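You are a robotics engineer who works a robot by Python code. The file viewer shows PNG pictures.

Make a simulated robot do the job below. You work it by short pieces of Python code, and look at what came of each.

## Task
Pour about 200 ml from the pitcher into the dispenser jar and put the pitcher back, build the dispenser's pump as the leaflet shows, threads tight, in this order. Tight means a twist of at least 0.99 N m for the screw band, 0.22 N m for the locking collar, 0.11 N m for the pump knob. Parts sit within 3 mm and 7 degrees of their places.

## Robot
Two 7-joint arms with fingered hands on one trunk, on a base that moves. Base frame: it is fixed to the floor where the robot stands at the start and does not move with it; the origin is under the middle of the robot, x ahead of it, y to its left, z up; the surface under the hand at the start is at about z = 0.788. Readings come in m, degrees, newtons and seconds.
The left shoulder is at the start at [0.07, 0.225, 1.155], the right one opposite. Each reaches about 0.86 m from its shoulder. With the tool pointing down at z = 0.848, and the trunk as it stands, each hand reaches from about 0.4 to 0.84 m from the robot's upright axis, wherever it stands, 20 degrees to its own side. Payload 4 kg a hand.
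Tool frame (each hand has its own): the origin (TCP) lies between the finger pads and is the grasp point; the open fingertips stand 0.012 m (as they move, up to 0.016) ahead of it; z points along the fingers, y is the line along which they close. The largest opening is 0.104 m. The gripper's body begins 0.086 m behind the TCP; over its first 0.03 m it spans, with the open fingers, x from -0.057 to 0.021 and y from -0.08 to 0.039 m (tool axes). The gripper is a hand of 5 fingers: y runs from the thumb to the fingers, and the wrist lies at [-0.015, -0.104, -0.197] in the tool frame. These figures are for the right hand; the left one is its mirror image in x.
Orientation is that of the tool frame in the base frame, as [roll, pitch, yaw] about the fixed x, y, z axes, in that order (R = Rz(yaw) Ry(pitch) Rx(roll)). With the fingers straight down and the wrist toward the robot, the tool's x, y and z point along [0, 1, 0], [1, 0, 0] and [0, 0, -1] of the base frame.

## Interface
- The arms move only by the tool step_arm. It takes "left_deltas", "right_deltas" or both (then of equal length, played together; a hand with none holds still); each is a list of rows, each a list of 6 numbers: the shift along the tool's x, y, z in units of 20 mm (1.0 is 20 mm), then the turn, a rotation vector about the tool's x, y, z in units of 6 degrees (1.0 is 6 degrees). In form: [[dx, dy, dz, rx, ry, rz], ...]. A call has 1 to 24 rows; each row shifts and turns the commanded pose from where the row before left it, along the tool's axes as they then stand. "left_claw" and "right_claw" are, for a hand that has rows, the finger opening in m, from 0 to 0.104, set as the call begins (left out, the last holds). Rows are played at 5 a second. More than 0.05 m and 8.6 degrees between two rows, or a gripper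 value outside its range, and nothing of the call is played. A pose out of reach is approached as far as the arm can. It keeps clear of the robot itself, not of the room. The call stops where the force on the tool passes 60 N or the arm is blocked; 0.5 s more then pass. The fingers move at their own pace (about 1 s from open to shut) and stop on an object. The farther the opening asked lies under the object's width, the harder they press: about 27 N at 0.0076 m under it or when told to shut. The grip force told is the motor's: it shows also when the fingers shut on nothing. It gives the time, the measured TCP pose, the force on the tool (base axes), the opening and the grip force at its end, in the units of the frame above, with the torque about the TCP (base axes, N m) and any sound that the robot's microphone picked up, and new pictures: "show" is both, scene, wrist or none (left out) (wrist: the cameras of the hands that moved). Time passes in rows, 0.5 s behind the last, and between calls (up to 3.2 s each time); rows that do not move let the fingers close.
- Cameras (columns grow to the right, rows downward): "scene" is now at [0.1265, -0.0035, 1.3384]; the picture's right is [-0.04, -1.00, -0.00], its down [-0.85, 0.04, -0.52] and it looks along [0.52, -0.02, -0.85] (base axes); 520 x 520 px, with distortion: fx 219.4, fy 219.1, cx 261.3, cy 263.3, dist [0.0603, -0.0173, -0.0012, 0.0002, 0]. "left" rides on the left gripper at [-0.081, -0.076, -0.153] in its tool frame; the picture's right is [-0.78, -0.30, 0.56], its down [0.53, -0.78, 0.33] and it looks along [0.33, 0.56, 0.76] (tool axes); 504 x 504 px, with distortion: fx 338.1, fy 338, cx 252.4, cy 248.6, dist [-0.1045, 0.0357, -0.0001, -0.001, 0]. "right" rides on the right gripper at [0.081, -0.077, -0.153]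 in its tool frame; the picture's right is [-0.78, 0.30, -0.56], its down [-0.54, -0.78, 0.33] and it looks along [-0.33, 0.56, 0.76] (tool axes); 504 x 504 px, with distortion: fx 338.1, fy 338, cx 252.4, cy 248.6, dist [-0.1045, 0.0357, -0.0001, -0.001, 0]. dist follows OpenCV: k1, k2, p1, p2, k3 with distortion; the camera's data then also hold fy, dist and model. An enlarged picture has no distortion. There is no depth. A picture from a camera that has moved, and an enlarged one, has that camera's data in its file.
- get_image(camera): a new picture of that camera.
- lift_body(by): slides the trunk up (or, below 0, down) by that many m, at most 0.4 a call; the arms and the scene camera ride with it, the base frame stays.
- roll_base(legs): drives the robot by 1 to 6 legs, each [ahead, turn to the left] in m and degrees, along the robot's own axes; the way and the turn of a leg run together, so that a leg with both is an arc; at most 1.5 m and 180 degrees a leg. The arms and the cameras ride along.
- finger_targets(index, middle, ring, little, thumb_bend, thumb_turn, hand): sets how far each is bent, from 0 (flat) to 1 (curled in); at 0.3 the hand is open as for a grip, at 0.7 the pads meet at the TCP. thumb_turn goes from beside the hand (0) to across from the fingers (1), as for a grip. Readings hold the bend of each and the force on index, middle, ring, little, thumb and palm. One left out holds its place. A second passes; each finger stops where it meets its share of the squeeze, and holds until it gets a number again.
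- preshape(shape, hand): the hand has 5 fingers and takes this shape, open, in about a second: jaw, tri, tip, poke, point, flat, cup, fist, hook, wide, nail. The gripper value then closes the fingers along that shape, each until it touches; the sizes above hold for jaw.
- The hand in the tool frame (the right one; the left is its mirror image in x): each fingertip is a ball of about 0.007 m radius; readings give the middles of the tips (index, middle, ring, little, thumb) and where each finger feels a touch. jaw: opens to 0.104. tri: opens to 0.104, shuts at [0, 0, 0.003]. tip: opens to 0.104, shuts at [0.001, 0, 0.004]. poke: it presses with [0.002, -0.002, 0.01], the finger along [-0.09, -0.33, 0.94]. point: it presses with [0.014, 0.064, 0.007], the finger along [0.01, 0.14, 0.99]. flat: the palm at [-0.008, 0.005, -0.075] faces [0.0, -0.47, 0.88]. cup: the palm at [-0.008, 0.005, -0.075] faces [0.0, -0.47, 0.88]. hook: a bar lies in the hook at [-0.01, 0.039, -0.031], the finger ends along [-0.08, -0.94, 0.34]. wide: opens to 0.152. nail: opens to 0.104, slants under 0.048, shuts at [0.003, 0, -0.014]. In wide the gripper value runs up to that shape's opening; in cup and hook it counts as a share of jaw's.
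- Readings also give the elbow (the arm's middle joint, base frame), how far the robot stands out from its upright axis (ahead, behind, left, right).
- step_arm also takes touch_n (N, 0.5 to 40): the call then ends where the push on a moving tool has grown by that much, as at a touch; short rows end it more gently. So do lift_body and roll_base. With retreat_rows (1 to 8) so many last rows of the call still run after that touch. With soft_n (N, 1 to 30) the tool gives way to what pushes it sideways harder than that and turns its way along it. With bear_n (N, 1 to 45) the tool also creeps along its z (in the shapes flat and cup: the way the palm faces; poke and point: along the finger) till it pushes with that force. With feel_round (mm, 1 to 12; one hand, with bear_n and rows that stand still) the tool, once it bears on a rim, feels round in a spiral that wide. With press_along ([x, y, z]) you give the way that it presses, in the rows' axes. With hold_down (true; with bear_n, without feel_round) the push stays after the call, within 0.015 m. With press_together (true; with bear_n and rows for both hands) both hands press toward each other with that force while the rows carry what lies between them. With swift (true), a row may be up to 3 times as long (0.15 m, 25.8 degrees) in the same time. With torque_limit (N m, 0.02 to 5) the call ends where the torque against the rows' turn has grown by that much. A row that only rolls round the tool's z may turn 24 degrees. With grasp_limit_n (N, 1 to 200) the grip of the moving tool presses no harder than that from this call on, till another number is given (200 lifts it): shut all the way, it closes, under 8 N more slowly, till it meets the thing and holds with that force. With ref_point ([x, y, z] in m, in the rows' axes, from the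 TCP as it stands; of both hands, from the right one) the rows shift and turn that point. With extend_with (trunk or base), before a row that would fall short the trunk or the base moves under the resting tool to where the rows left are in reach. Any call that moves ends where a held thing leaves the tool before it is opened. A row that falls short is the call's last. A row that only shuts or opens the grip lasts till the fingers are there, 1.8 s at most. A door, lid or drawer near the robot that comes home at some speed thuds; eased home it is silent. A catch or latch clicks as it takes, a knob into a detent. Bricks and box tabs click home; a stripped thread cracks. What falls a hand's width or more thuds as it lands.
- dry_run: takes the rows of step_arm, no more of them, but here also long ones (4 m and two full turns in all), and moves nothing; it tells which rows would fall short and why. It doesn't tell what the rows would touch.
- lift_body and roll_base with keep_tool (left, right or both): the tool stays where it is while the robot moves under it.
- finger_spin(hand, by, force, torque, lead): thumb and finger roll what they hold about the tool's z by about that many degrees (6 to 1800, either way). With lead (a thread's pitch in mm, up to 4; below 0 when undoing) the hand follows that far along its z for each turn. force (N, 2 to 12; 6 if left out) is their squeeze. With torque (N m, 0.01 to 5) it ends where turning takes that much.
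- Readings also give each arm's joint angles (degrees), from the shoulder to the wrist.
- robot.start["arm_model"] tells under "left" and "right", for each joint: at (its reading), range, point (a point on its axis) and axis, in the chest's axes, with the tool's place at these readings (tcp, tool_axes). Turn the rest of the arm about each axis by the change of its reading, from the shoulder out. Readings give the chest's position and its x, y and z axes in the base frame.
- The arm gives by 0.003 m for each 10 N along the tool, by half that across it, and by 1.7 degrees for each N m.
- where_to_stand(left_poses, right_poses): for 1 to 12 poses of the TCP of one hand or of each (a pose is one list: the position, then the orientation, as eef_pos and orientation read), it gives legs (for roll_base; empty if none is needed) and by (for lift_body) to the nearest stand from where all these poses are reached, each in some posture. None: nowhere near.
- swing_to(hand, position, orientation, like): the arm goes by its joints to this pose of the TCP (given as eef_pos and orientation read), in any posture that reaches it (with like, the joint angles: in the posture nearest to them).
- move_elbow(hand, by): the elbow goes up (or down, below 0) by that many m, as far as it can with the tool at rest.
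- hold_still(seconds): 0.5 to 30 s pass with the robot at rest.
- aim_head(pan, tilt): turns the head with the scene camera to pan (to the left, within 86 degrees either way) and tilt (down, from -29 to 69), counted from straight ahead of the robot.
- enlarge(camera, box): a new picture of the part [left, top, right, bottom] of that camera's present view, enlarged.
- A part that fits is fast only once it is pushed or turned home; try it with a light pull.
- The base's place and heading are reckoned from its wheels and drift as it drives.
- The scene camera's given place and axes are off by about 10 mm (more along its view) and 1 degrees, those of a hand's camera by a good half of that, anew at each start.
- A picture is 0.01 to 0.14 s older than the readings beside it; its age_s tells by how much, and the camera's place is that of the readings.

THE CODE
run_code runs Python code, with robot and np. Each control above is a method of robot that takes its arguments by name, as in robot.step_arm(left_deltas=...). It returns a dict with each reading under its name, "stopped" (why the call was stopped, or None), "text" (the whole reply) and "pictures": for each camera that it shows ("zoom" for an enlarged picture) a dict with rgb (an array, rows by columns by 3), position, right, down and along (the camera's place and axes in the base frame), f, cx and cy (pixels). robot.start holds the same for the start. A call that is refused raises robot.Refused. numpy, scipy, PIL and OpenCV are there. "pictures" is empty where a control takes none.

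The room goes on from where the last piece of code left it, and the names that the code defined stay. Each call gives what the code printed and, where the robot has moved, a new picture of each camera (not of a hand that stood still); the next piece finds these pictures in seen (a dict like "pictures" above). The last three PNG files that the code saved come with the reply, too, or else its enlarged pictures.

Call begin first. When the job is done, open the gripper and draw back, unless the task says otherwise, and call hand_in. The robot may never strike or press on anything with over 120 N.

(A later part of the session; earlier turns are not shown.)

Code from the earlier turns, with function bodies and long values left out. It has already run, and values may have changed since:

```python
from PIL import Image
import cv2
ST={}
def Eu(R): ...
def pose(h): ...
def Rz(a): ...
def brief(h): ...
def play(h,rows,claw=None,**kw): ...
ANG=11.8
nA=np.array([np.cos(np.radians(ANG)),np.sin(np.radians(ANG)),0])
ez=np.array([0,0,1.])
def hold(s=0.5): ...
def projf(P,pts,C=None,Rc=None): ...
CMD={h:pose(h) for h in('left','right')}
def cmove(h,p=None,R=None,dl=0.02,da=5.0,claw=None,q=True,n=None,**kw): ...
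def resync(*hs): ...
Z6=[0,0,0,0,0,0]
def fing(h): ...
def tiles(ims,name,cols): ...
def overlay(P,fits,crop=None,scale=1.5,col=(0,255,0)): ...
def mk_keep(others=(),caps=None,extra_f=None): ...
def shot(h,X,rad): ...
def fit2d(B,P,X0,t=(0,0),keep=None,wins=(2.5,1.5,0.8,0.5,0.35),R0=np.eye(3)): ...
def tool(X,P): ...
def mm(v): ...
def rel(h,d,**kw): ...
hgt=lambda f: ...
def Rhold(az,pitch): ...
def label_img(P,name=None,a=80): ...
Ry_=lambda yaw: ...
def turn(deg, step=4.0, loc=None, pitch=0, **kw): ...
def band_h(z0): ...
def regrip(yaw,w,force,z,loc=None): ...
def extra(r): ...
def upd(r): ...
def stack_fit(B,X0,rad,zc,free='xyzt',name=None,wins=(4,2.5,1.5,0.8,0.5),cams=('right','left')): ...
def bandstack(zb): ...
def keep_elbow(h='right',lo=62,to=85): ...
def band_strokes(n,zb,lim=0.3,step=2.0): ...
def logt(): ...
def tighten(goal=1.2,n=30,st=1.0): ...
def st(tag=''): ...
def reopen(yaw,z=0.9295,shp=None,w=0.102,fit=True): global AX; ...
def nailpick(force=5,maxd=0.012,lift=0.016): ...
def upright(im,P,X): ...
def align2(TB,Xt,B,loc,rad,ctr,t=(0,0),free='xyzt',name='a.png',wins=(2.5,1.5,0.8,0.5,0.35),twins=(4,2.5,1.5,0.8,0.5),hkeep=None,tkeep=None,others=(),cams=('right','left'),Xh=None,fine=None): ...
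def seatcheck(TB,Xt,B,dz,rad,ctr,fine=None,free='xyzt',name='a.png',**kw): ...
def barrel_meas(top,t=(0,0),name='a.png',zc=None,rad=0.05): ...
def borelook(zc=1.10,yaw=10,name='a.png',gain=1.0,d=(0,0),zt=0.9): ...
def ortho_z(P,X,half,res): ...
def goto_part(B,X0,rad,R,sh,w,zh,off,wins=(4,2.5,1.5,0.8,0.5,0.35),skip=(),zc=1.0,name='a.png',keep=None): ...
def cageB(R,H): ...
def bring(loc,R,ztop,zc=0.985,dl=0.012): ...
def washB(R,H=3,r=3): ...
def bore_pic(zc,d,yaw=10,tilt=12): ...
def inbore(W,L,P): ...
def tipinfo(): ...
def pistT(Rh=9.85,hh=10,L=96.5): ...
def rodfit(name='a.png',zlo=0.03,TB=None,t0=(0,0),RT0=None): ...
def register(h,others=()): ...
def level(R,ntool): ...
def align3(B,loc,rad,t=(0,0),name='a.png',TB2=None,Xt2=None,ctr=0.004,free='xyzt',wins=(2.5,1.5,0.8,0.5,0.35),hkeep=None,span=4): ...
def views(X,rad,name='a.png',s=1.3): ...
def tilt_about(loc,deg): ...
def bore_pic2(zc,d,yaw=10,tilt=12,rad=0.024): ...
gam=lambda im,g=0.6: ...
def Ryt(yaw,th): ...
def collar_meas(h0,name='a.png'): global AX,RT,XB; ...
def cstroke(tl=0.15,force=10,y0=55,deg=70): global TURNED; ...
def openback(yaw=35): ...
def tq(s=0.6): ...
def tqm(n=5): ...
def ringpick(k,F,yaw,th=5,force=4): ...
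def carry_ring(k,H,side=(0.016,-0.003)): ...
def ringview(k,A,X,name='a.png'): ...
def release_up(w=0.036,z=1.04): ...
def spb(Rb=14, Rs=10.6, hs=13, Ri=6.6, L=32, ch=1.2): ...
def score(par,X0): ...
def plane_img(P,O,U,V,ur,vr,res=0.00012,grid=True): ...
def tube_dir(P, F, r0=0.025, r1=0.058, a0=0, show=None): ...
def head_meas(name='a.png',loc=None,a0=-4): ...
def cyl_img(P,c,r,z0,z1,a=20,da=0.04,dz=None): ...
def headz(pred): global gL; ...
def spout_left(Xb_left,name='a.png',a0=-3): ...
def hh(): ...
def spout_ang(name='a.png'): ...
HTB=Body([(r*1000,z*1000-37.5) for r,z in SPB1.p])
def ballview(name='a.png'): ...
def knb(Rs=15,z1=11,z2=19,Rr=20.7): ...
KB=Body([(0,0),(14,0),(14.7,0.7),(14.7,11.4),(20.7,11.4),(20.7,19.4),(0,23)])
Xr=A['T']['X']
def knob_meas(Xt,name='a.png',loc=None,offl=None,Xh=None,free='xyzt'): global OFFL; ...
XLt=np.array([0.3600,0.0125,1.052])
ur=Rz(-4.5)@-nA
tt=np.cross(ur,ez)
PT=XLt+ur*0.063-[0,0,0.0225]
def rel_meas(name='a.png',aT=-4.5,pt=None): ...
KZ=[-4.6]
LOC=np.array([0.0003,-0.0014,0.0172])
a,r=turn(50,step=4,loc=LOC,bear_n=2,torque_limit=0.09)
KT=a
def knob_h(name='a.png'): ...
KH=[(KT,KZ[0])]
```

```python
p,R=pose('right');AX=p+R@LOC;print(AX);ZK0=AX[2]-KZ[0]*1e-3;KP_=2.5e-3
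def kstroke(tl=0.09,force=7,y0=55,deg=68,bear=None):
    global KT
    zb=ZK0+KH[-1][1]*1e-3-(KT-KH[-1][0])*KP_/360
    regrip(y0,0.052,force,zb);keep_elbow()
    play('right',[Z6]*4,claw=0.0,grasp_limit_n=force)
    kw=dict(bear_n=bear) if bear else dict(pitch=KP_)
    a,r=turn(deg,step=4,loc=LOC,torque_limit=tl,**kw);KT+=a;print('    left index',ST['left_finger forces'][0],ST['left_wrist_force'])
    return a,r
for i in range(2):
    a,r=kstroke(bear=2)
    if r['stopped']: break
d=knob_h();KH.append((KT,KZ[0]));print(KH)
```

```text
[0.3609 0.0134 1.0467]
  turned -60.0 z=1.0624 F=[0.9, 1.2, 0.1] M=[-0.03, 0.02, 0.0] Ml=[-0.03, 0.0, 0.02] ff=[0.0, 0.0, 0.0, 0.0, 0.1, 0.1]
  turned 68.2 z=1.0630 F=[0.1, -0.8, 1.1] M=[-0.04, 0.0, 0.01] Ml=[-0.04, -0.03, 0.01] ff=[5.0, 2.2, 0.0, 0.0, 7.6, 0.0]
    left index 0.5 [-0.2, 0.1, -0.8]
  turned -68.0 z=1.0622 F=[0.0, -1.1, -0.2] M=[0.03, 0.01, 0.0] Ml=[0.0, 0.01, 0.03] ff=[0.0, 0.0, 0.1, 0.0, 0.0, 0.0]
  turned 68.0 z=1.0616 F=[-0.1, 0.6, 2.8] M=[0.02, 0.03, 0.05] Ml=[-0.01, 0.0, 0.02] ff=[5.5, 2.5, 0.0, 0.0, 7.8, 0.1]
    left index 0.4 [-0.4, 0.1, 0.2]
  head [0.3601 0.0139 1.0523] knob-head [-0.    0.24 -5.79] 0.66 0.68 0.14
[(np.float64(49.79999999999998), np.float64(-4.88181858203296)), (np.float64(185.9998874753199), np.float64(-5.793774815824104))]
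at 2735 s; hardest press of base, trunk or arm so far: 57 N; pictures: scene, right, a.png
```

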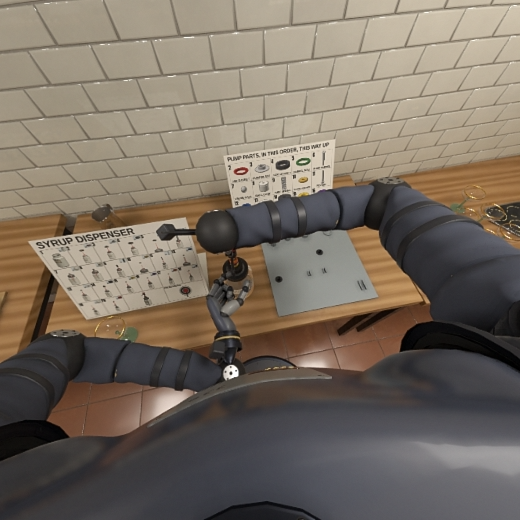

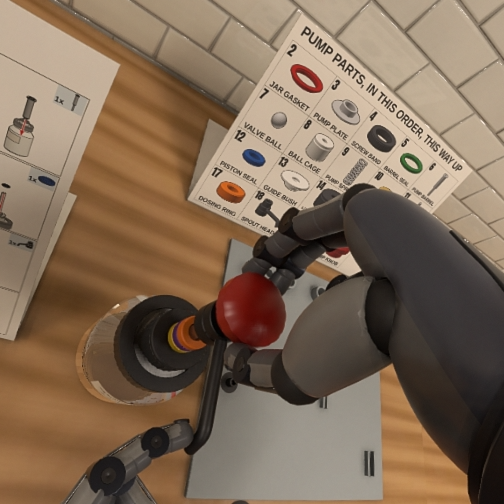

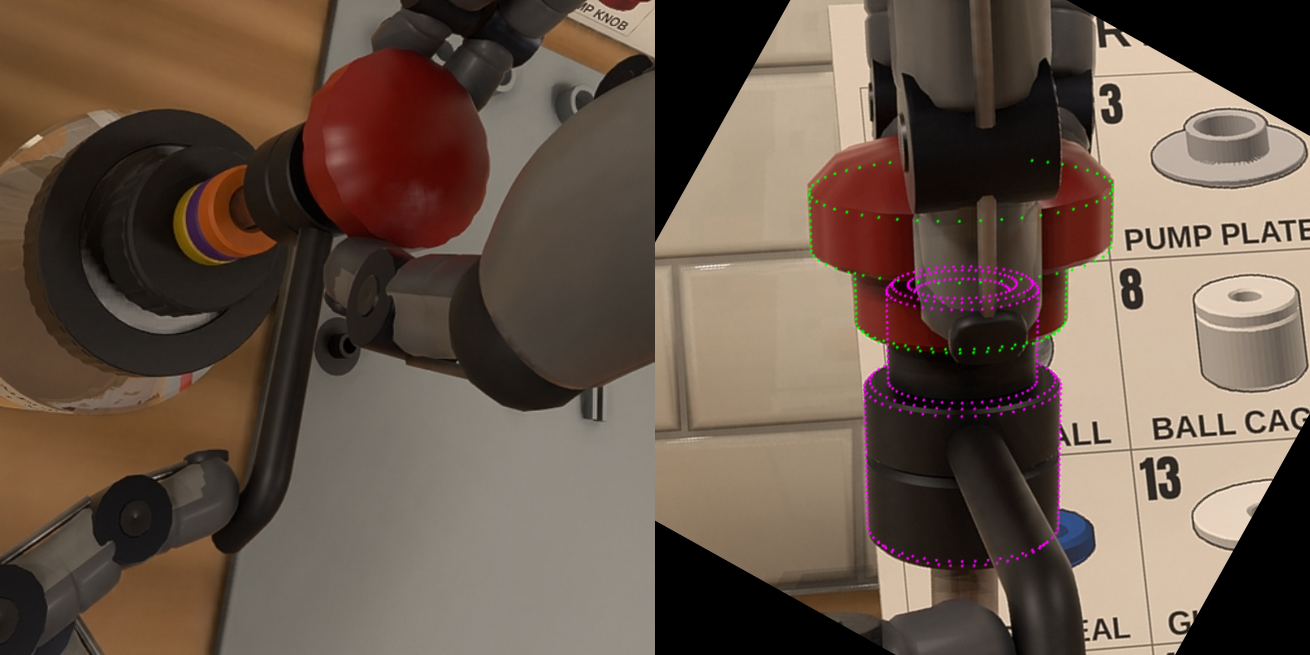

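```python
for i in range(4):
    a,r=kstroke()
    if r['stopped']: break
KZ[0]=KH[-1][1]-(KT-KH[-1][0])*2.5/360
d=knob_h();KH.append((KT,KZ[0]));print(KH);fing('left')
```

```text
turned -68.2 z=1.0604 F=[-1.2, 0.4, 0.2] M=[0.03, -0.04, 0.0] Ml=[0.01, -0.02, -0.03] ff=[0.0, 0.0, 0.0, 0.0, 0.1, 0.0]
  turned 68.0 z=1.0614 F=[-0.1, -0.9, -0.7] M=[-0.03, 0.07, -0.01] Ml=[0.03, -0.03, 0.0] ff=[3.0, 1.3, 0.0, 0.1, 5.2, 0.1]
    left index 0.3 [0.2, 0.1, 0.0]
  turned -68.2 z=1.0616 F=[-0.4, 0.5, 0.3] M=[0.0, 0.01, -0.01] Ml=[-0.01, -0.02, -0.03] ff=[0.1, 0.1, 0.1, 0.0, 0.1, 0.0]
  turned 68.2 z=1.0614 F=[-0.9, -0.3, 0.0] M=[0.01, 0.06, 0.0] Ml=[-0.01, 0.04, 0.01] ff=[2.5, 1.5, 0.0, 0.0, 5.0, 0.0]
    left index 0.4 [0.2, 0.6, 0.4]
  turned -67.8 z=1.0613 F=[0.2, -0.1, 0.4] M=[-0.01, 0.0, 0.01] Ml=[0.01, 0.0, 0.01] ff=[0.1, 0.0, 0.1, 0.0, 0.0, 0.1]
  turned 67.9 z=1.0616 F=[-1.3, -1.1, 0.1] M=[-0.02, 0.16, 0.05] Ml=[-0.02, 0.02, 0.03] ff=[3.9, 2.0, 0.0, 0.0, 7.5, 0.0]
    left index 0.3 [0.2, 0.3, -0.2]
  turned -68.0 z=1.0625 F=[-0.2, -0.2, 0.7] M=[-0.01, 0.01, 0.03] Ml=[-0.04, 0.01, 0.02] ff=[0.0, 0.1, 0.0, 0.1, 0.0, 0.0]
  turned 67.4 z=1.0620 F=[-2.0, 0.5, -0.4] M=[0.01, 0.06, 0.03] Ml=[-0.02, -0.01, -0.04] ff=[3.1, 1.3, 0.0, 0.1, 5.6, 0.0]
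    left index 0.3 [0.0, 0.6, -0.3]
  head [0.3602 0.0146 1.0529] knob-head [-0.01  0.57 -6.73] 0.67 0.7 0.11
[(np.float64(49.79999999999998), np.float64(-4.88181858203296)), (np.float64(185.9998874753199), np.float64(-5.793774815824104)), (np.float64(457.49840335282795), np.float64(-6.732690828669563))]
  left w=0.04 g=0.0 ff=[0.2, 0.0, 0.0, 0.0, 0.0, 0.0] bend=[0.54, 0.93, 0.95, 0.96, 0.55, 1.0] F=[-0.2, -0.6, 0.5] M=[0.02, 0.01, -0.03]
   tips=[[-0.0002, 0.0267, 0.0039], [0.0081, -0.0037, -0.0473], [0.0249, -0.0074, -0.0544], [0.036, -0.008, -0.0604], [0.0002, -0.0278, 0.0024]] {}
at 2778 s; hardest press of base, trunk or arm so far: 57 N; pictures: scene, a.png
```

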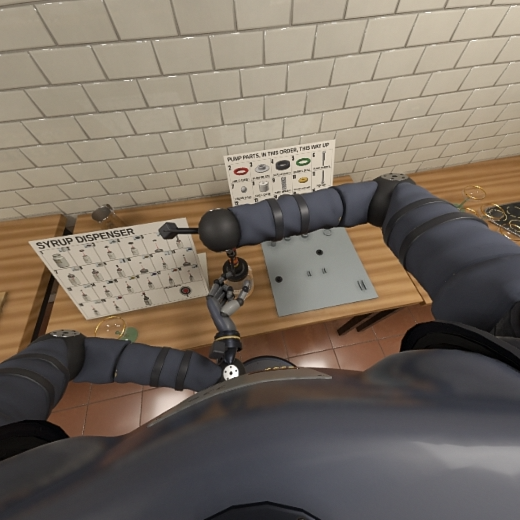

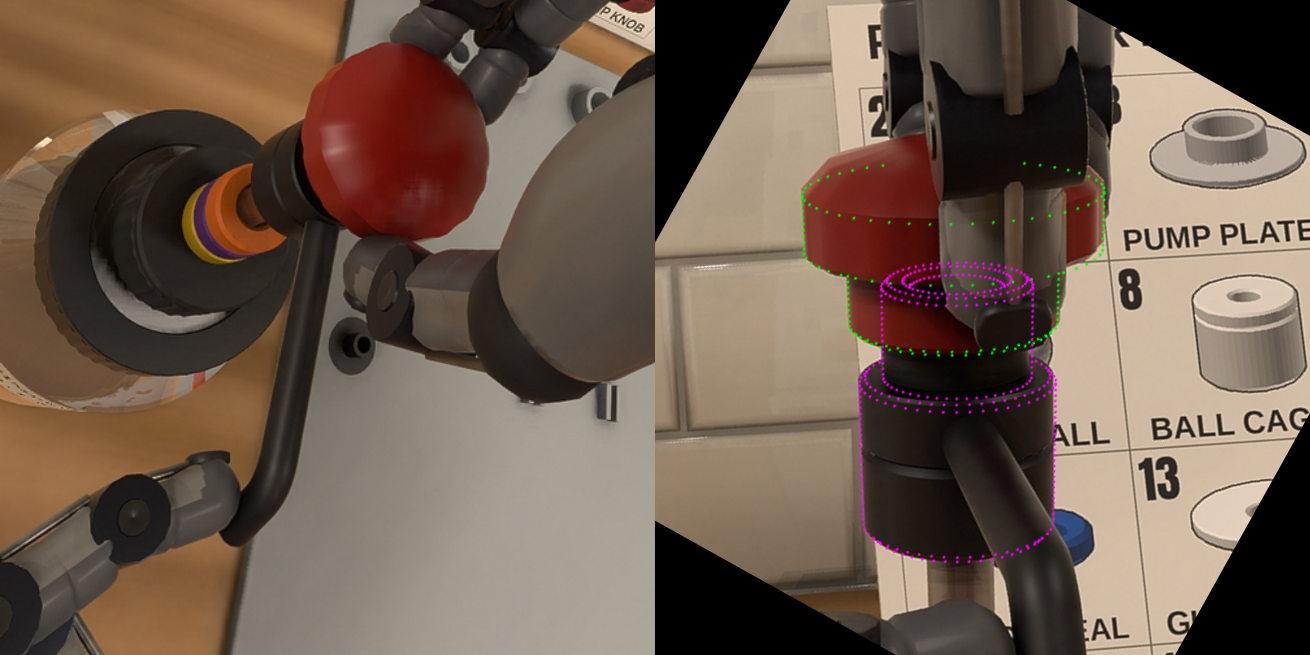

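```python
p,R=pose('right');print(mm(p+R@LOC-AX),mm(CMD['right'][0]-p),Eu(R),Eu(CMD['right'][1]));fing('right')
P=shot('right',Xr+[0,0,0.005],0.035);g=fit2d(KB,P,Xr+[0,0.001,KZ[0]*1e-3],wins=(4,2.5,1.5,0.8,0.5),keep=mk_keep());print(g['X'],mm(tool(g['X'],P)),g['frac'])
play('right',[Z6]*3,claw=0.056);resync('right');hold()
P=shot('right',Xr+[0,0,0.005],0.035);g=fit2d(KB,P,Xr+[0,0.001,KZ[0]*1e-3],wins=(4,2.5,1.5,0.8,0.5),keep=mk_keep());print(g['X'],mm(tool(g['X'],P)),g['frac'])
Image.fromarray(overlay(P,[g])).save('b.png')
d=knob_h()
```

```text
[ 3.4  -3.02 -1.78] [-3.55  3.05 -1.01] [179.3  -0.1  89.2] [178.8   0.   88.8]
  right w=0.0327 g=5.8 ff=[3.2, 1.1, 0.0, 0.0, 5.6, 0.1] bend=[0.57, 0.61, 1.0, 1.0, 0.57, 1.0] F=[-0.8, -0.2, -0.6] M=[-0.02, 0.07, 0.01]
   tips=[[0.0093, 0.0229, 0.0035], [-0.008, 0.0191, 0.0036], [-0.0249, -0.0034, -0.0656], [-0.0361, -0.0067, -0.0699], [-0.0012, -0.0276, 0.0032]] {'right_touch': [[0.008, 0.0184, 0.0038], [-0.0056, 0.0144, 0.0027], None, None, [0.0011, -0.0216, 0.0037]]}
[0.363  0.0169 1.0466] [ 6.96 -3.03 15.74] 0.9572649572649573
[0.3594 0.0137 1.0465] [ 3.91 -8.3  16.58] 0.9741379310344828
  head [0.3598 0.0125 1.0511] knob-head [-0.   -0.22 -7.07] 0.69 0.8 0.16
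at 2781 s; hardest press of base, trunk or arm so far: 57 N; pictures: scene, right, b.png, a.png
```

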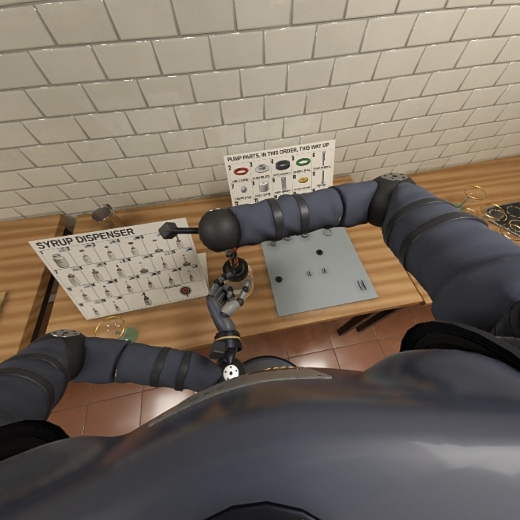

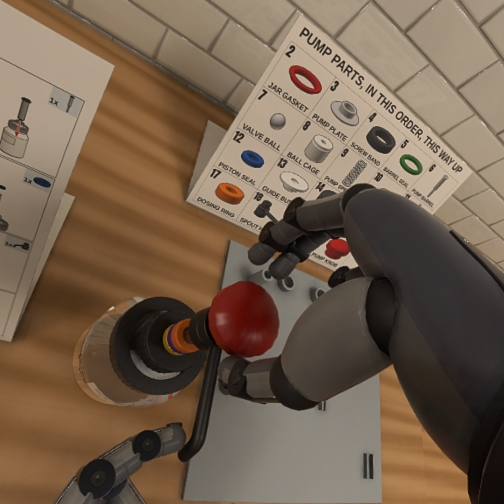

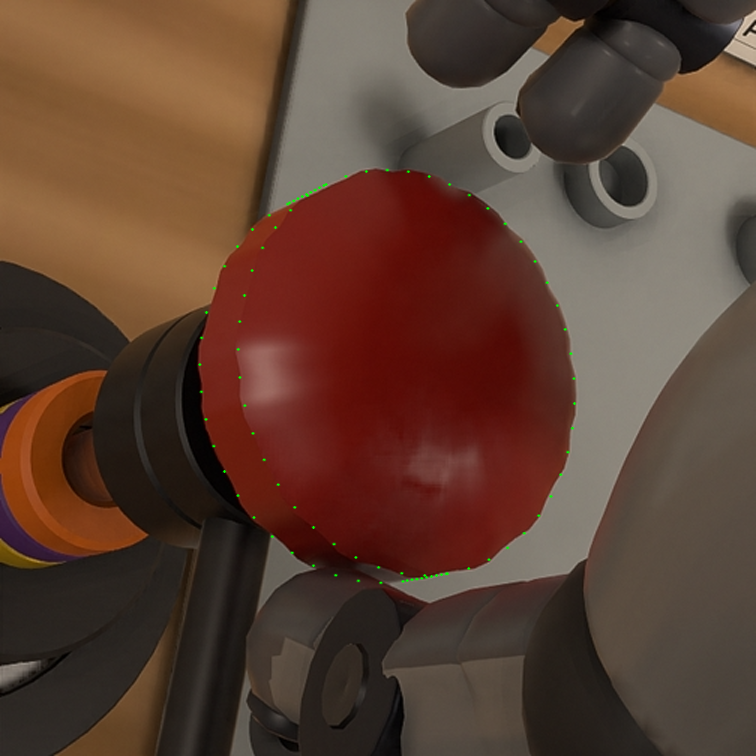

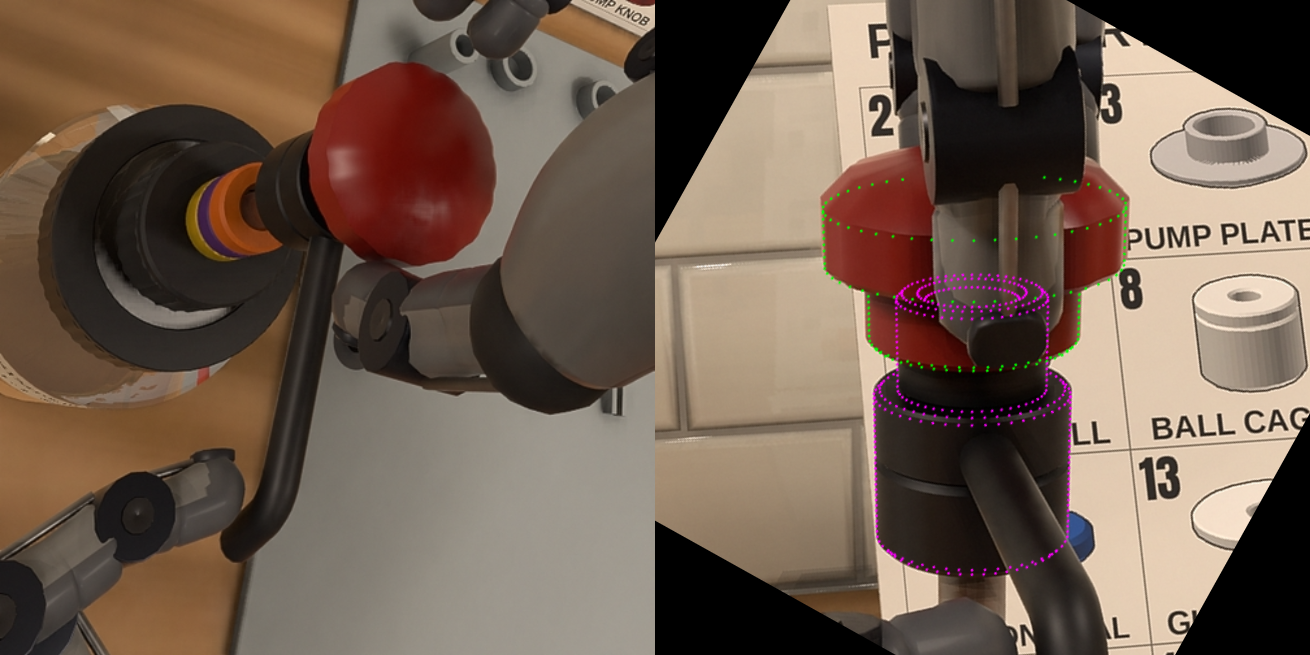

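```python
KH.append((KT,KZ[0]));AX=np.array([0.3597,0.0135,0]);KP_=2.2e-3;ZK0=1.0522
def kcentre(yaw,zb):
    Rt=Ry_(yaw)
    for i in range(2):
        resync('right');p,R=CMD['right'];e=np.r_[AX[:2],zb]-(p+R@LOC)
        if i and np.linalg.norm(e)<0.0007: break
        if i==0: CMDR=Rt;cmove('right',np.r_[AX[:2],zb]-Rt@LOC,Rt,dl=0.003)
        else: rel('right',e,dl=0.003)
    p,R=pose('right');e=np.r_[AX[:2],zb]-(p+R@LOC);return e
def kstroke(tl=0.09,force=7,y0=55,deg=68,step=4):
    global KT
    zb=ZK0+KH[-1][1]*1e-3-(KT-KH[-1][0])*KP_/360
    play('right',[Z6]*2,claw=0.056);resync('right')
    cur=Eu(CMD['right'][1])[2]-90-ANG;turn(cur-y0,step=7,loc=LOC);keep_elbow()
    e=kcentre(y0,zb)
    play('right',[Z6]*4,claw=0.0,grasp_limit_n=force);resync('right')
    a,r=turn(deg,step=step,loc=LOC,torque_limit=tl,pitch=KP_);KT+=a
    p,R=pose('right');print('    start err',mm(e),'end off',mm(p+R@LOC-np.r_[AX[:2],zb]),'left index',ST['left_finger forces'][0])
    return a,r
print(kcentre(-13,ZK0-0.007))
for i in range(3):
    a,r=kstroke()
    if r['stopped']: break
KZ[0]=KH[-1][1]-(KT-KH[-1][0])*2.2/360
d=knob_h();KH.append((KT,KZ[0]));print(KH)
```

```text
[ 0.0007 -0.0009  0.0015]
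  turned -67.9 z=1.0603 F=[0.6, -0.7, 0.4] M=[0.01, -0.04, -0.02] Ml=[0.0, 0.03, -0.01] ff=[0.0, 0.2, 0.1, 0.0, 0.1, 0.0]
  turned 67.9 z=1.0628 F=[0.8, -0.7, 1.0] M=[0.02, -0.03, 0.02] Ml=[0.01, 0.01, 0.01] ff=[2.8, 3.2, 0.0, 0.0, 5.9, 0.0]
    start err [ 0.26 -1.43 -0.34] end off [-0.16  1.97  0.44] left index 0.4
  turned -68.2 z=1.0621 F=[0.0, 0.6, 0.2] M=[0.03, 0.0, -0.03] Ml=[0.04, -0.02, -0.03] ff=[0.0, 0.0, 0.0, 0.0, 0.0, 0.0]
  turned 68.4 z=1.0613 F=[1.2, 0.8, -0.2] M=[-0.02, 0.03, 0.0] Ml=[0.01, 0.01, 0.01] ff=[3.1, 3.0, 0.0, 0.1, 6.3, 0.0]
    start err [-0.09  0.66  1.25] end off [ 0.63 -1.46 -0.64] left index 0.4
  turned -68.1 z=1.0609 F=[-0.2, 0.2, -1.3] M=[0.04, 0.02, -0.01] Ml=[0.02, -0.02, -0.01] ff=[0.0, 0.0, 0.0, 0.1, 0.0, 0.0]
  turned 67.7 z=1.0641 F=[-0.5, -0.8, 0.3] M=[-0.01, 0.01, 0.05] Ml=[-0.01, 0.01, 0.03] ff=[3.8, 2.9, 0.0, 0.0, 6.9, 0.0]
    start err [-0.25 -1.66 -1.58] end off [1.34 1.47 2.58] left index 0.4
  head [0.3601 0.0136 1.0524] knob-head [-0.    0.41 -8.32] 0.69 0.77 0.17
[(np.float64(49.79999999999998), np.float64(-4.88181858203296)), (np.float64(185.9998874753199), np.float64(-5.793774815824104)), (np.float64(457.49840335282795), np.float64(-6.732690828669563)), (np.float64(457.49840335282795), np.float64(-7.0678668157657665)), (np.float64(661.5008575965445), np.float64(-8.324903881608225))]
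at 2816 s; hardest press of base, trunk or arm so far: 57 N; pictures: scene, right, a.png
```

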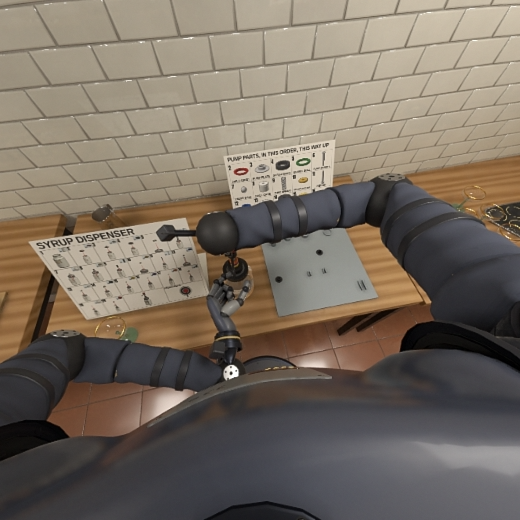

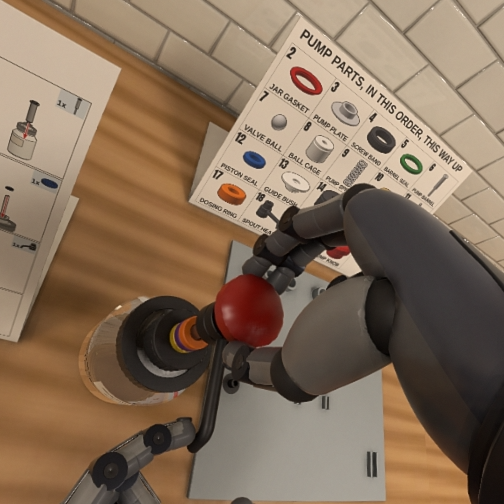

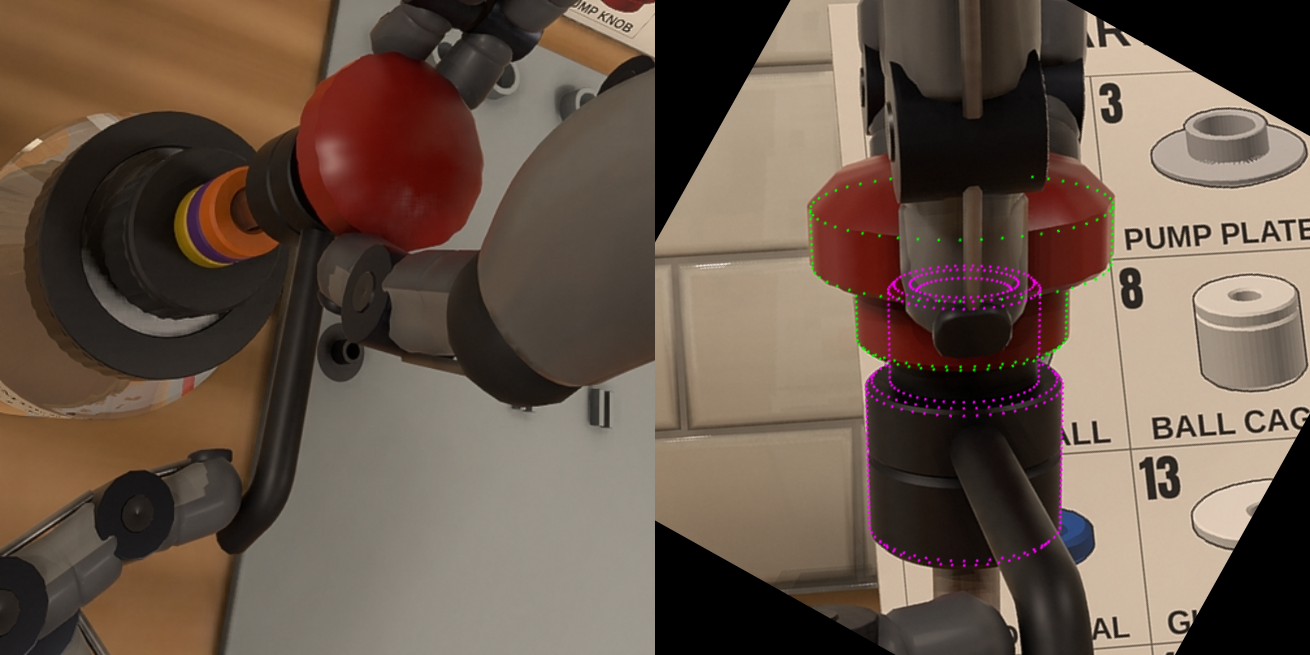

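```python
KP_=2e-3;ZK0=1.0512
for i in range(4):
    a,r=kstroke(tl=0.08)
    if r['stopped'] or ST['left_finger forces'][0]>0.8: break
KZ[0]=KH[-1][1]-(KT-KH[-1][0])*2/360
d=knob_h();KH.append((KT,KZ[0]));print(KH[-1]);fing('left')
```

```text
turned -68.0 z=1.0638 F=[0.3, 0.4, 0.0] M=[0.0, -0.01, -0.01] Ml=[-0.02, -0.01, 0.01] ff=[0.0, 0.0, 0.1, 0.0, 0.0, 0.0]
  turned 68.0 z=1.0590 F=[-0.3, -1.1, 0.5] M=[0.03, 0.0, 0.0] Ml=[0.03, 0.02, 0.0] ff=[3.3, 2.8, 0.1, 0.0, 6.9, 0.0]
    start err [-0.71 -0.36  1.5 ] end off [ 1.61 -1.05 -1.1 ] left index 0.3
  turned -67.9 z=1.0594 F=[0.0, 0.7, 0.1] M=[0.01, 0.0, 0.01] Ml=[0.0, -0.03, 0.02] ff=[0.1, 0.0, 0.1, 0.0, 0.0, 0.1]
  turned 68.1 z=1.0597 F=[0.3, -1.1, -0.2] M=[0.0, 0.0, 0.02] Ml=[0.04, 0.03, 0.0] ff=[3.3, 2.8, 0.1, 0.0, 6.4, 0.0]
    start err [-1.35 -0.68  0.63] end off [ 2.07 -0.34 -0.02] left index 0.3
  turned -67.9 z=1.0596 F=[-0.2, -0.1, 0.1] M=[-0.01, 0.04, 0.01] Ml=[-0.04, -0.03, 0.02] ff=[0.1, 0.0, 0.0, 0.0, 0.0, 0.1]
  turned 68.1 z=1.0588 F=[-0.4, -0.2, -0.5] M=[-0.03, 0.0, 0.03] Ml=[0.03, 0.01, -0.02] ff=[4.8, 2.5, 0.0, 0.0, 7.2, 0.0]
    start err [-1.22  0.04  0.24] end off [ 1.28 -0.26 -0.54] left index 0.5
  turned -67.8 z=1.0587 F=[-0.3, 0.4, 0.0] M=[0.02, -0.01, 0.01] Ml=[0.03, 0.04, 0.0] ff=[0.1, 0.1, 0.0, 0.0, 0.0, 0.1]
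  turned 68.0 z=1.0585 F=[1.0, -0.6, 0.6] M=[-0.01, -0.04, 0.03] Ml=[0.01, -0.02, 0.02] ff=[4.3, 3.4, 0.1, 0.0, 7.1, 0.1]
    start err [ 0.4   0.69 -0.34] end off [ 1.49  0.27 -0.47] left index 0.4
  head [0.3597 0.011  1.0509] knob-head [ 0.    0.15 -9.41] 0.68 0.64 0.1
(np.float64(933.702274377759), np.float64(-9.405042931437402))
  left w=0.0395 g=0.1 ff=[0.4, 0.1, 0.0, 0.0, 0.0, 0.0] bend=[0.54, 0.93, 0.95, 0.96, 0.55, 1.0] F=[0.5, 0.3, -0.4] M=[-0.02, -0.04, -0.03]
   tips=[[0.0001, 0.0271, 0.0035], [0.0081, -0.0037, -0.0473], [0.0249, -0.0074, -0.0544], [0.036, -0.008, -0.0604], [0.0002, -0.0278, 0.0024]] {'left_touch': [[-0.001, 0.0212, 0.0073], None, None, None, None]}
at 2863 s; hardest press of base, trunk or arm so far: 57 N; pictures: scene, right, a.png
```

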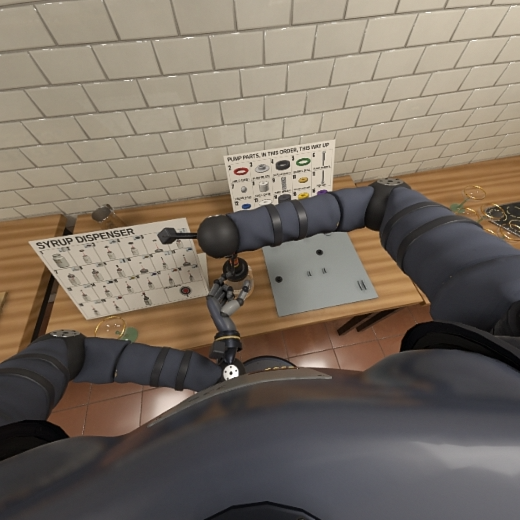

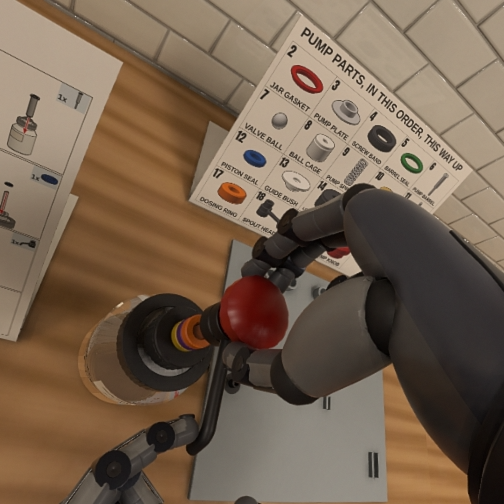

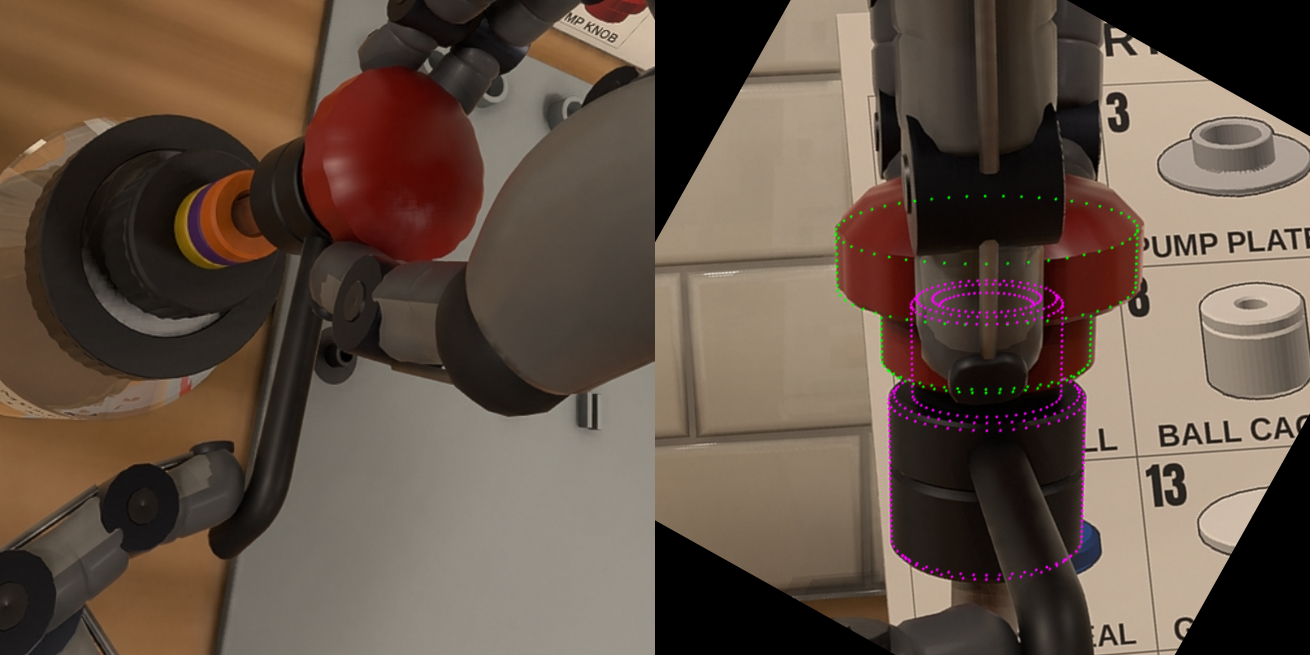

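```python
for i in range(4):
    a,r=kstroke(tl=0.08,step=3)
    if r['stopped'] or ST['left_finger forces'][0]>0.8: break
KZ[0]=KH[-1][1]-(KT-KH[-1][0])*2/360
d=knob_h();KH.append((KT,KZ[0]));print(KH[-1]);fing('left');fing('right')
```

```text
turned -68.2 z=1.0571 F=[0.0, -0.9, 0.8] M=[0.01, 0.0, 0.0] Ml=[0.01, 0.0, 0.0] ff=[0.0, 0.0, 0.0, 0.0, 0.1, 0.1]
  turned 68.4 z=1.0575 F=[-0.2, -0.4, 0.4] M=[0.0, 0.01, 0.03] Ml=[0.0, -0.01, -0.01] ff=[3.3, 3.7, 0.0, 0.1, 6.7, 0.0]
    start err [ 1.07  0.2  -0.28] end off [ 0.4  -0.68 -1.52] left index 0.4
  turned -68.4 z=1.0582 F=[-0.2, -0.3, 0.8] M=[0.01, 0.05, 0.0] Ml=[0.02, 0.01, 0.01] ff=[0.0, 0.1, 0.1, 0.0, 0.0, 0.1]
  turned 68.4 z=1.0597 F=[-0.2, -0.4, 0.7] M=[0.0, 0.04, 0.02] Ml=[0.0, 0.01, -0.03] ff=[3.0, 3.4, 0.1, 0.0, 6.6, 0.0]
    start err [-0.49 -0.67 -0.06] end off [ 0.2  -1.55  1.06] left index 0.4
  turned -68.0 z=1.0604 F=[-0.3, 0.2, 0.2] M=[0.02, 0.02, -0.03] Ml=[0.03, 0.01, 0.02] ff=[0.1, 0.0, 0.0, 0.1, 0.1, 0.0]
  ! ['stopped in row 8 (right hand): the torque grew by the amount asked; the commanded pose is now the measured one']
  turned 20.5 z=1.0577 F=[-0.2, -1.1, 0.9] M=[0.0, 0.04, 0.1] Ml=[0.03, -0.04, 0.04] ff=[4.2, 2.5, 0.1, 0.1, 7.8, 0.1]
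    start err [-0.75 -0.45  0.46] end off [ 0.88  0.95 -0.56] left index 1.6
  head [0.3597 0.0129 1.0509] knob-head [ -0.     0.44 -10.51] 0.65 0.81 0.13
(np.float64(1091.0027912793864), np.float64(-10.512727368658492))
  left w=0.0404 g=0.2 ff=[1.6, 0.0, 0.0, 0.1, 0.0, 0.0] bend=[0.54, 0.93, 0.95, 0.96, 0.55, 1.0] F=[0.0, 1.4, -1.2] M=[0.0, 0.02, 0.01]
   tips=[[0.0, 0.0266, 0.004], [0.0081, -0.0037, -0.0473], [0.0249, -0.0074, -0.0544], [0.036, -0.008, -0.0604], [0.0002, -0.0278, 0.0024]] {'left_touch': [[0.0006, 0.0217, 0.006], None, None, None, None]}
  right w=0.0333 g=7.0 ff=[4.3, 2.7, 0.1, 0.0, 7.9, 0.0] bend=[0.58, 0.58, 1.0, 1.0, 0.55, 1.0] F=[-0.4, -1.5, 0.6] M=[0.01, 0.05, 0.09]
   tips=[[0.0089, 0.0225, 0.0046], [-0.009, 0.022, 0.004], [-0.0247, -0.0047, -0.0643], [-0.0364, -0.0049, -0.0708], [-0.0007, -0.0274, 0.0029]] {'right_touch': [[0.007, 0.0187, 0.004], [-0.0066, 0.0166, 0.0034], None, None, [-0.0009, -0.0221, 0.0023]]}
at 2900 s; hardest press of base, trunk or arm so far: 57 N; pictures: scene, right, a.png
```

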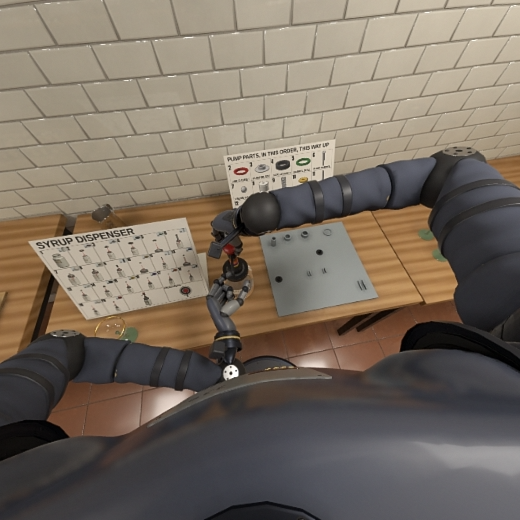

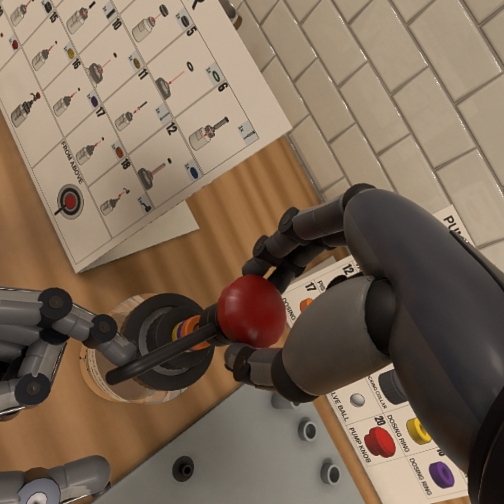

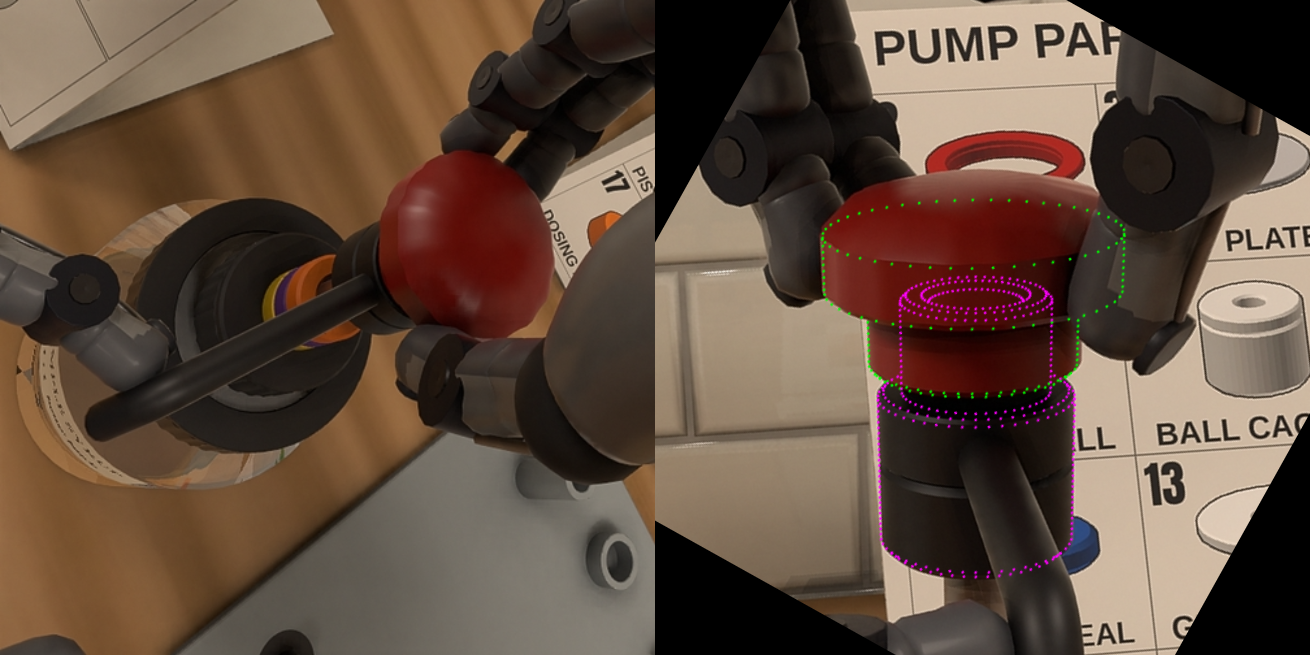

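```python
def ktq(n=5):
    L=[];Fi=[];E=[]
    for i in range(n):
        t=tq(0.5);L.append(t[0]);Fi.append(ST['left_finger forces'][0]);E+=t[3]
    print('   wrist %.3f  fingertip %.2f N = %.3f N m'%(np.mean(L),np.mean(Fi),np.mean(Fi)*0.067),'yaw',t[2],ST['right_finger forces'],ST['right_wrist_force'],E);return np.mean(L),np.mean(Fi)*0.067,E
w,f,E=ktq()
for i in range(14):
    if (w+f)/2>0.153 or E: break
    a,r=turn(1.5,step=1.5,loc=LOC);KT+=a;E=extra(r)
    w,f,E2=ktq(4);E+=E2
w,f,E=ktq(8)
d=knob_h()
```

```text
wrist 0.105  fingertip 1.56 N = 0.105 N m yaw 34.7 [5.0, 2.3, 0.0, 0.0, 8.3, 0.0] [0.0, -2.5, 0.1] []
  turned 1.4 z=1.0574 F=[0.0, -1.8, -0.3] M=[0.0, 0.01, 0.11] Ml=[-0.01, -0.02, 0.03] ff=[4.1, 2.6, 0.0, 0.0, 8.0, 0.0]
   wrist 0.093  fingertip 1.55 N = 0.104 N m yaw 33.4 [4.2, 2.7, 0.0, 0.0, 7.9, 0.0] [-0.2, -1.5, 0.4] []
  turned 1.5 z=1.0574 F=[-0.6, -1.2, 0.4] M=[-0.02, 0.03, 0.13] Ml=[0.0, 0.02, 0.02] ff=[4.2, 2.7, 0.0, 0.1, 8.0, 0.0]
   wrist 0.106  fingertip 1.82 N = 0.122 N m yaw 31.9 [4.3, 2.5, 0.1, 0.1, 8.1, 0.1] [-1.3, -1.4, 0.7] []
  turned 1.6 z=1.0573 F=[0.2, -1.5, 0.2] M=[0.01, -0.02, 0.16] Ml=[0.01, 0.01, 0.05] ff=[4.4, 2.8, 0.0, 0.0, 7.8, 0.0]
   wrist 0.127  fingertip 1.85 N = 0.124 N m yaw 30.3 [4.3, 2.7, 0.0, 0.0, 7.8, 0.1] [0.5, -1.4, 0.4] []
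  turned 1.4 z=1.0584 F=[0.3, -0.8, 1.1] M=[-0.01, -0.02, 0.1] Ml=[0.02, 0.0, 0.03] ff=[4.4, 2.0, 0.1, 0.0, 7.6, 0.1]
   wrist 0.138  fingertip 2.00 N = 0.134 N m yaw 28.9 [4.4, 2.4, 0.0, 0.1, 7.6, 0.0] [-0.2, -1.5, 0.8] []
  turned 1.8 z=1.0593 F=[-0.4, -0.6, 0.1] M=[-0.01, -0.01, 0.08] Ml=[-0.01, 0.01, 0.01] ff=[3.7, 1.8, 0.1, 0.0, 6.1, 0.1]
   wrist 0.066  fingertip 0.80 N = 0.054 N m yaw 27.0 [4.3, 3.9, 0.0, 0.0, 7.5, 0.0] [0.0, 0.7, 0.4] []
  turned 1.2 z=1.0586 F=[-0.8, -0.4, -0.4] M=[0.0, -0.04, 0.1] Ml=[0.02, 0.02, 0.02] ff=[4.0, 3.7, 0.1, 0.1, 7.6, 0.0]
   wrist 0.050  fingertip 0.57 N = 0.039 N m yaw 25.8 [4.2, 3.7, 0.0, 0.0, 7.7, 0.0] [-0.1, 0.1, 0.8] []
  turned 1.6 z=1.0581 F=[0.7, -0.5, 0.6] M=[-0.03, 0.03, 0.04] Ml=[0.01, -0.01, 0.05] ff=[3.9, 3.9, 0.0, 0.0, 8.0, 0.0]
   wrist 0.102  fingertip 1.32 N = 0.089 N m yaw 24.3 [3.8, 3.1, 0.1, 0.1, 7.9, 0.0] [-1.4, -0.6, 0.5] []
  turned 1.4 z=1.0580 F=[0.6, -1.5, 1.0] M=[-0.03, 0.03, 0.12] Ml=[0.01, 0.02, 0.04] ff=[3.6, 3.1, 0.0, 0.0, 7.9, 0.0]
   wrist 0.151  fingertip 2.12 N = 0.142 N m yaw 22.8 [4.0, 2.8, 0.0, 0.2, 8.2, 0.1] [-0.5, -1.0, -0.4] []
  turned 1.3 z=1.0579 F=[0.0, -1.8, 1.0] M=[0.0, 0.04, 0.16] Ml=[-0.01, 0.02, 0.05] ff=[3.8, 2.7, 0.0, 0.1, 8.4, 0.0]
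   wrist 0.172  fingertip 2.33 N = 0.156 N m yaw 21.3 [3.8, 2.9, 0.0, 0.1, 8.3, 0.0] [0.0, -1.7, 0.5] []
   wrist 0.140  fingertip 2.22 N = 0.149 N m yaw 21.3 [4.0, 2.7, 0.0, 0.0, 8.2, 0.1] [0.3, -1.9, 0.1] []
  head [0.3595 0.0118 1.05  ] knob-head [  0.     0.8  -10.06] 0.62 0.82 0.13
at 2938 s; hardest press of base, trunk or arm so far: 57 N; pictures: scene, right, a.png
```

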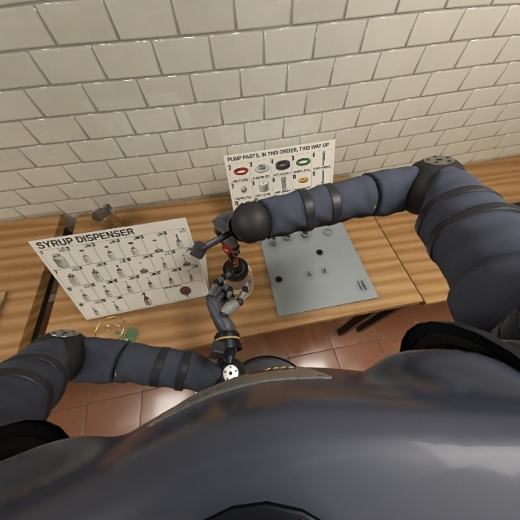

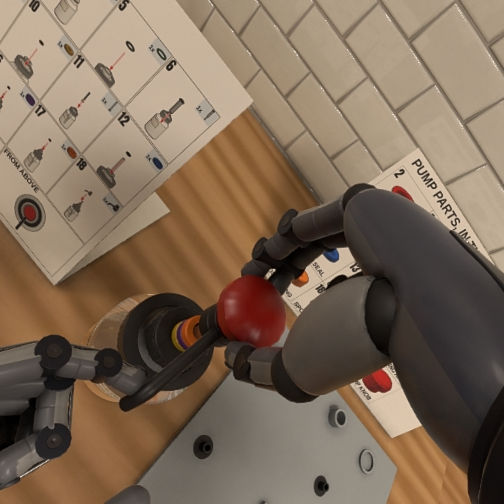

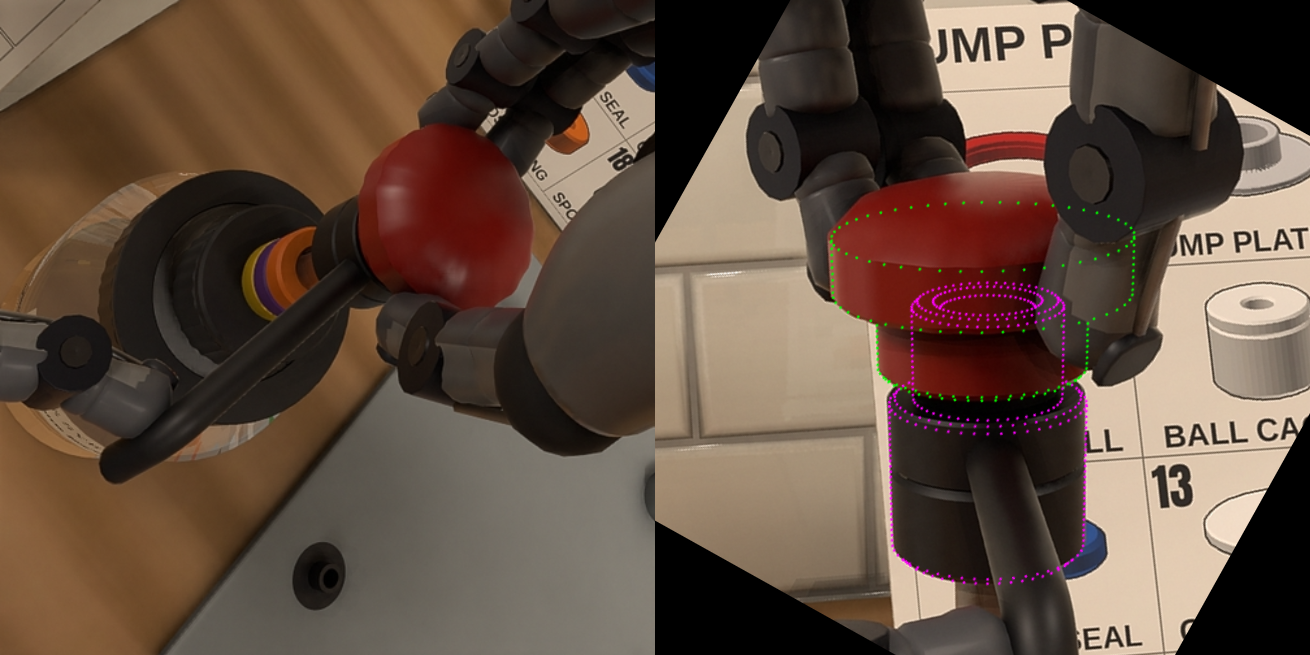

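```python
a,r=turn(1.2,step=1.2,loc=LOC);KT+=a;print(extra(r))
w,f,E=ktq(8);fing('left')
Ps=views(PT-ur*0.015,0.04)
```

```text
turned 1.2 z=1.0569 F=[0.0, -1.9, 0.7] M=[-0.01, 0.07, 0.16] Ml=[-0.01, 0.0, 0.02] ff=[3.9, 2.8, 0.0, 0.0, 8.2, 0.1]
[]
   wrist 0.152  fingertip 2.36 N = 0.158 N m yaw 20.1 [3.8, 2.7, 0.0, 0.0, 8.3, 0.1] [-0.6, -2.9, -0.9] []
  left w=0.0401 g=0.0 ff=[2.2, 0.1, 0.0, 0.1, 0.0, 0.0] bend=[0.54, 0.93, 0.95, 0.96, 0.55, 1.0] F=[0.6, 2.1, 0.1] M=[-0.01, -0.02, 0.04]
   tips=[[0.0003, 0.0271, 0.004], [0.0081, -0.0037, -0.0473], [0.0249, -0.0074, -0.0544], [0.036, -0.008, -0.0604], [0.0002, -0.0278, 0.0024]] {'left_touch': [[0.0, 0.0228, 0.0062], None, None, None, None]}
at 2943 s; hardest press of base, trunk or arm so far: 57 N; pictures: scene, a.png
```

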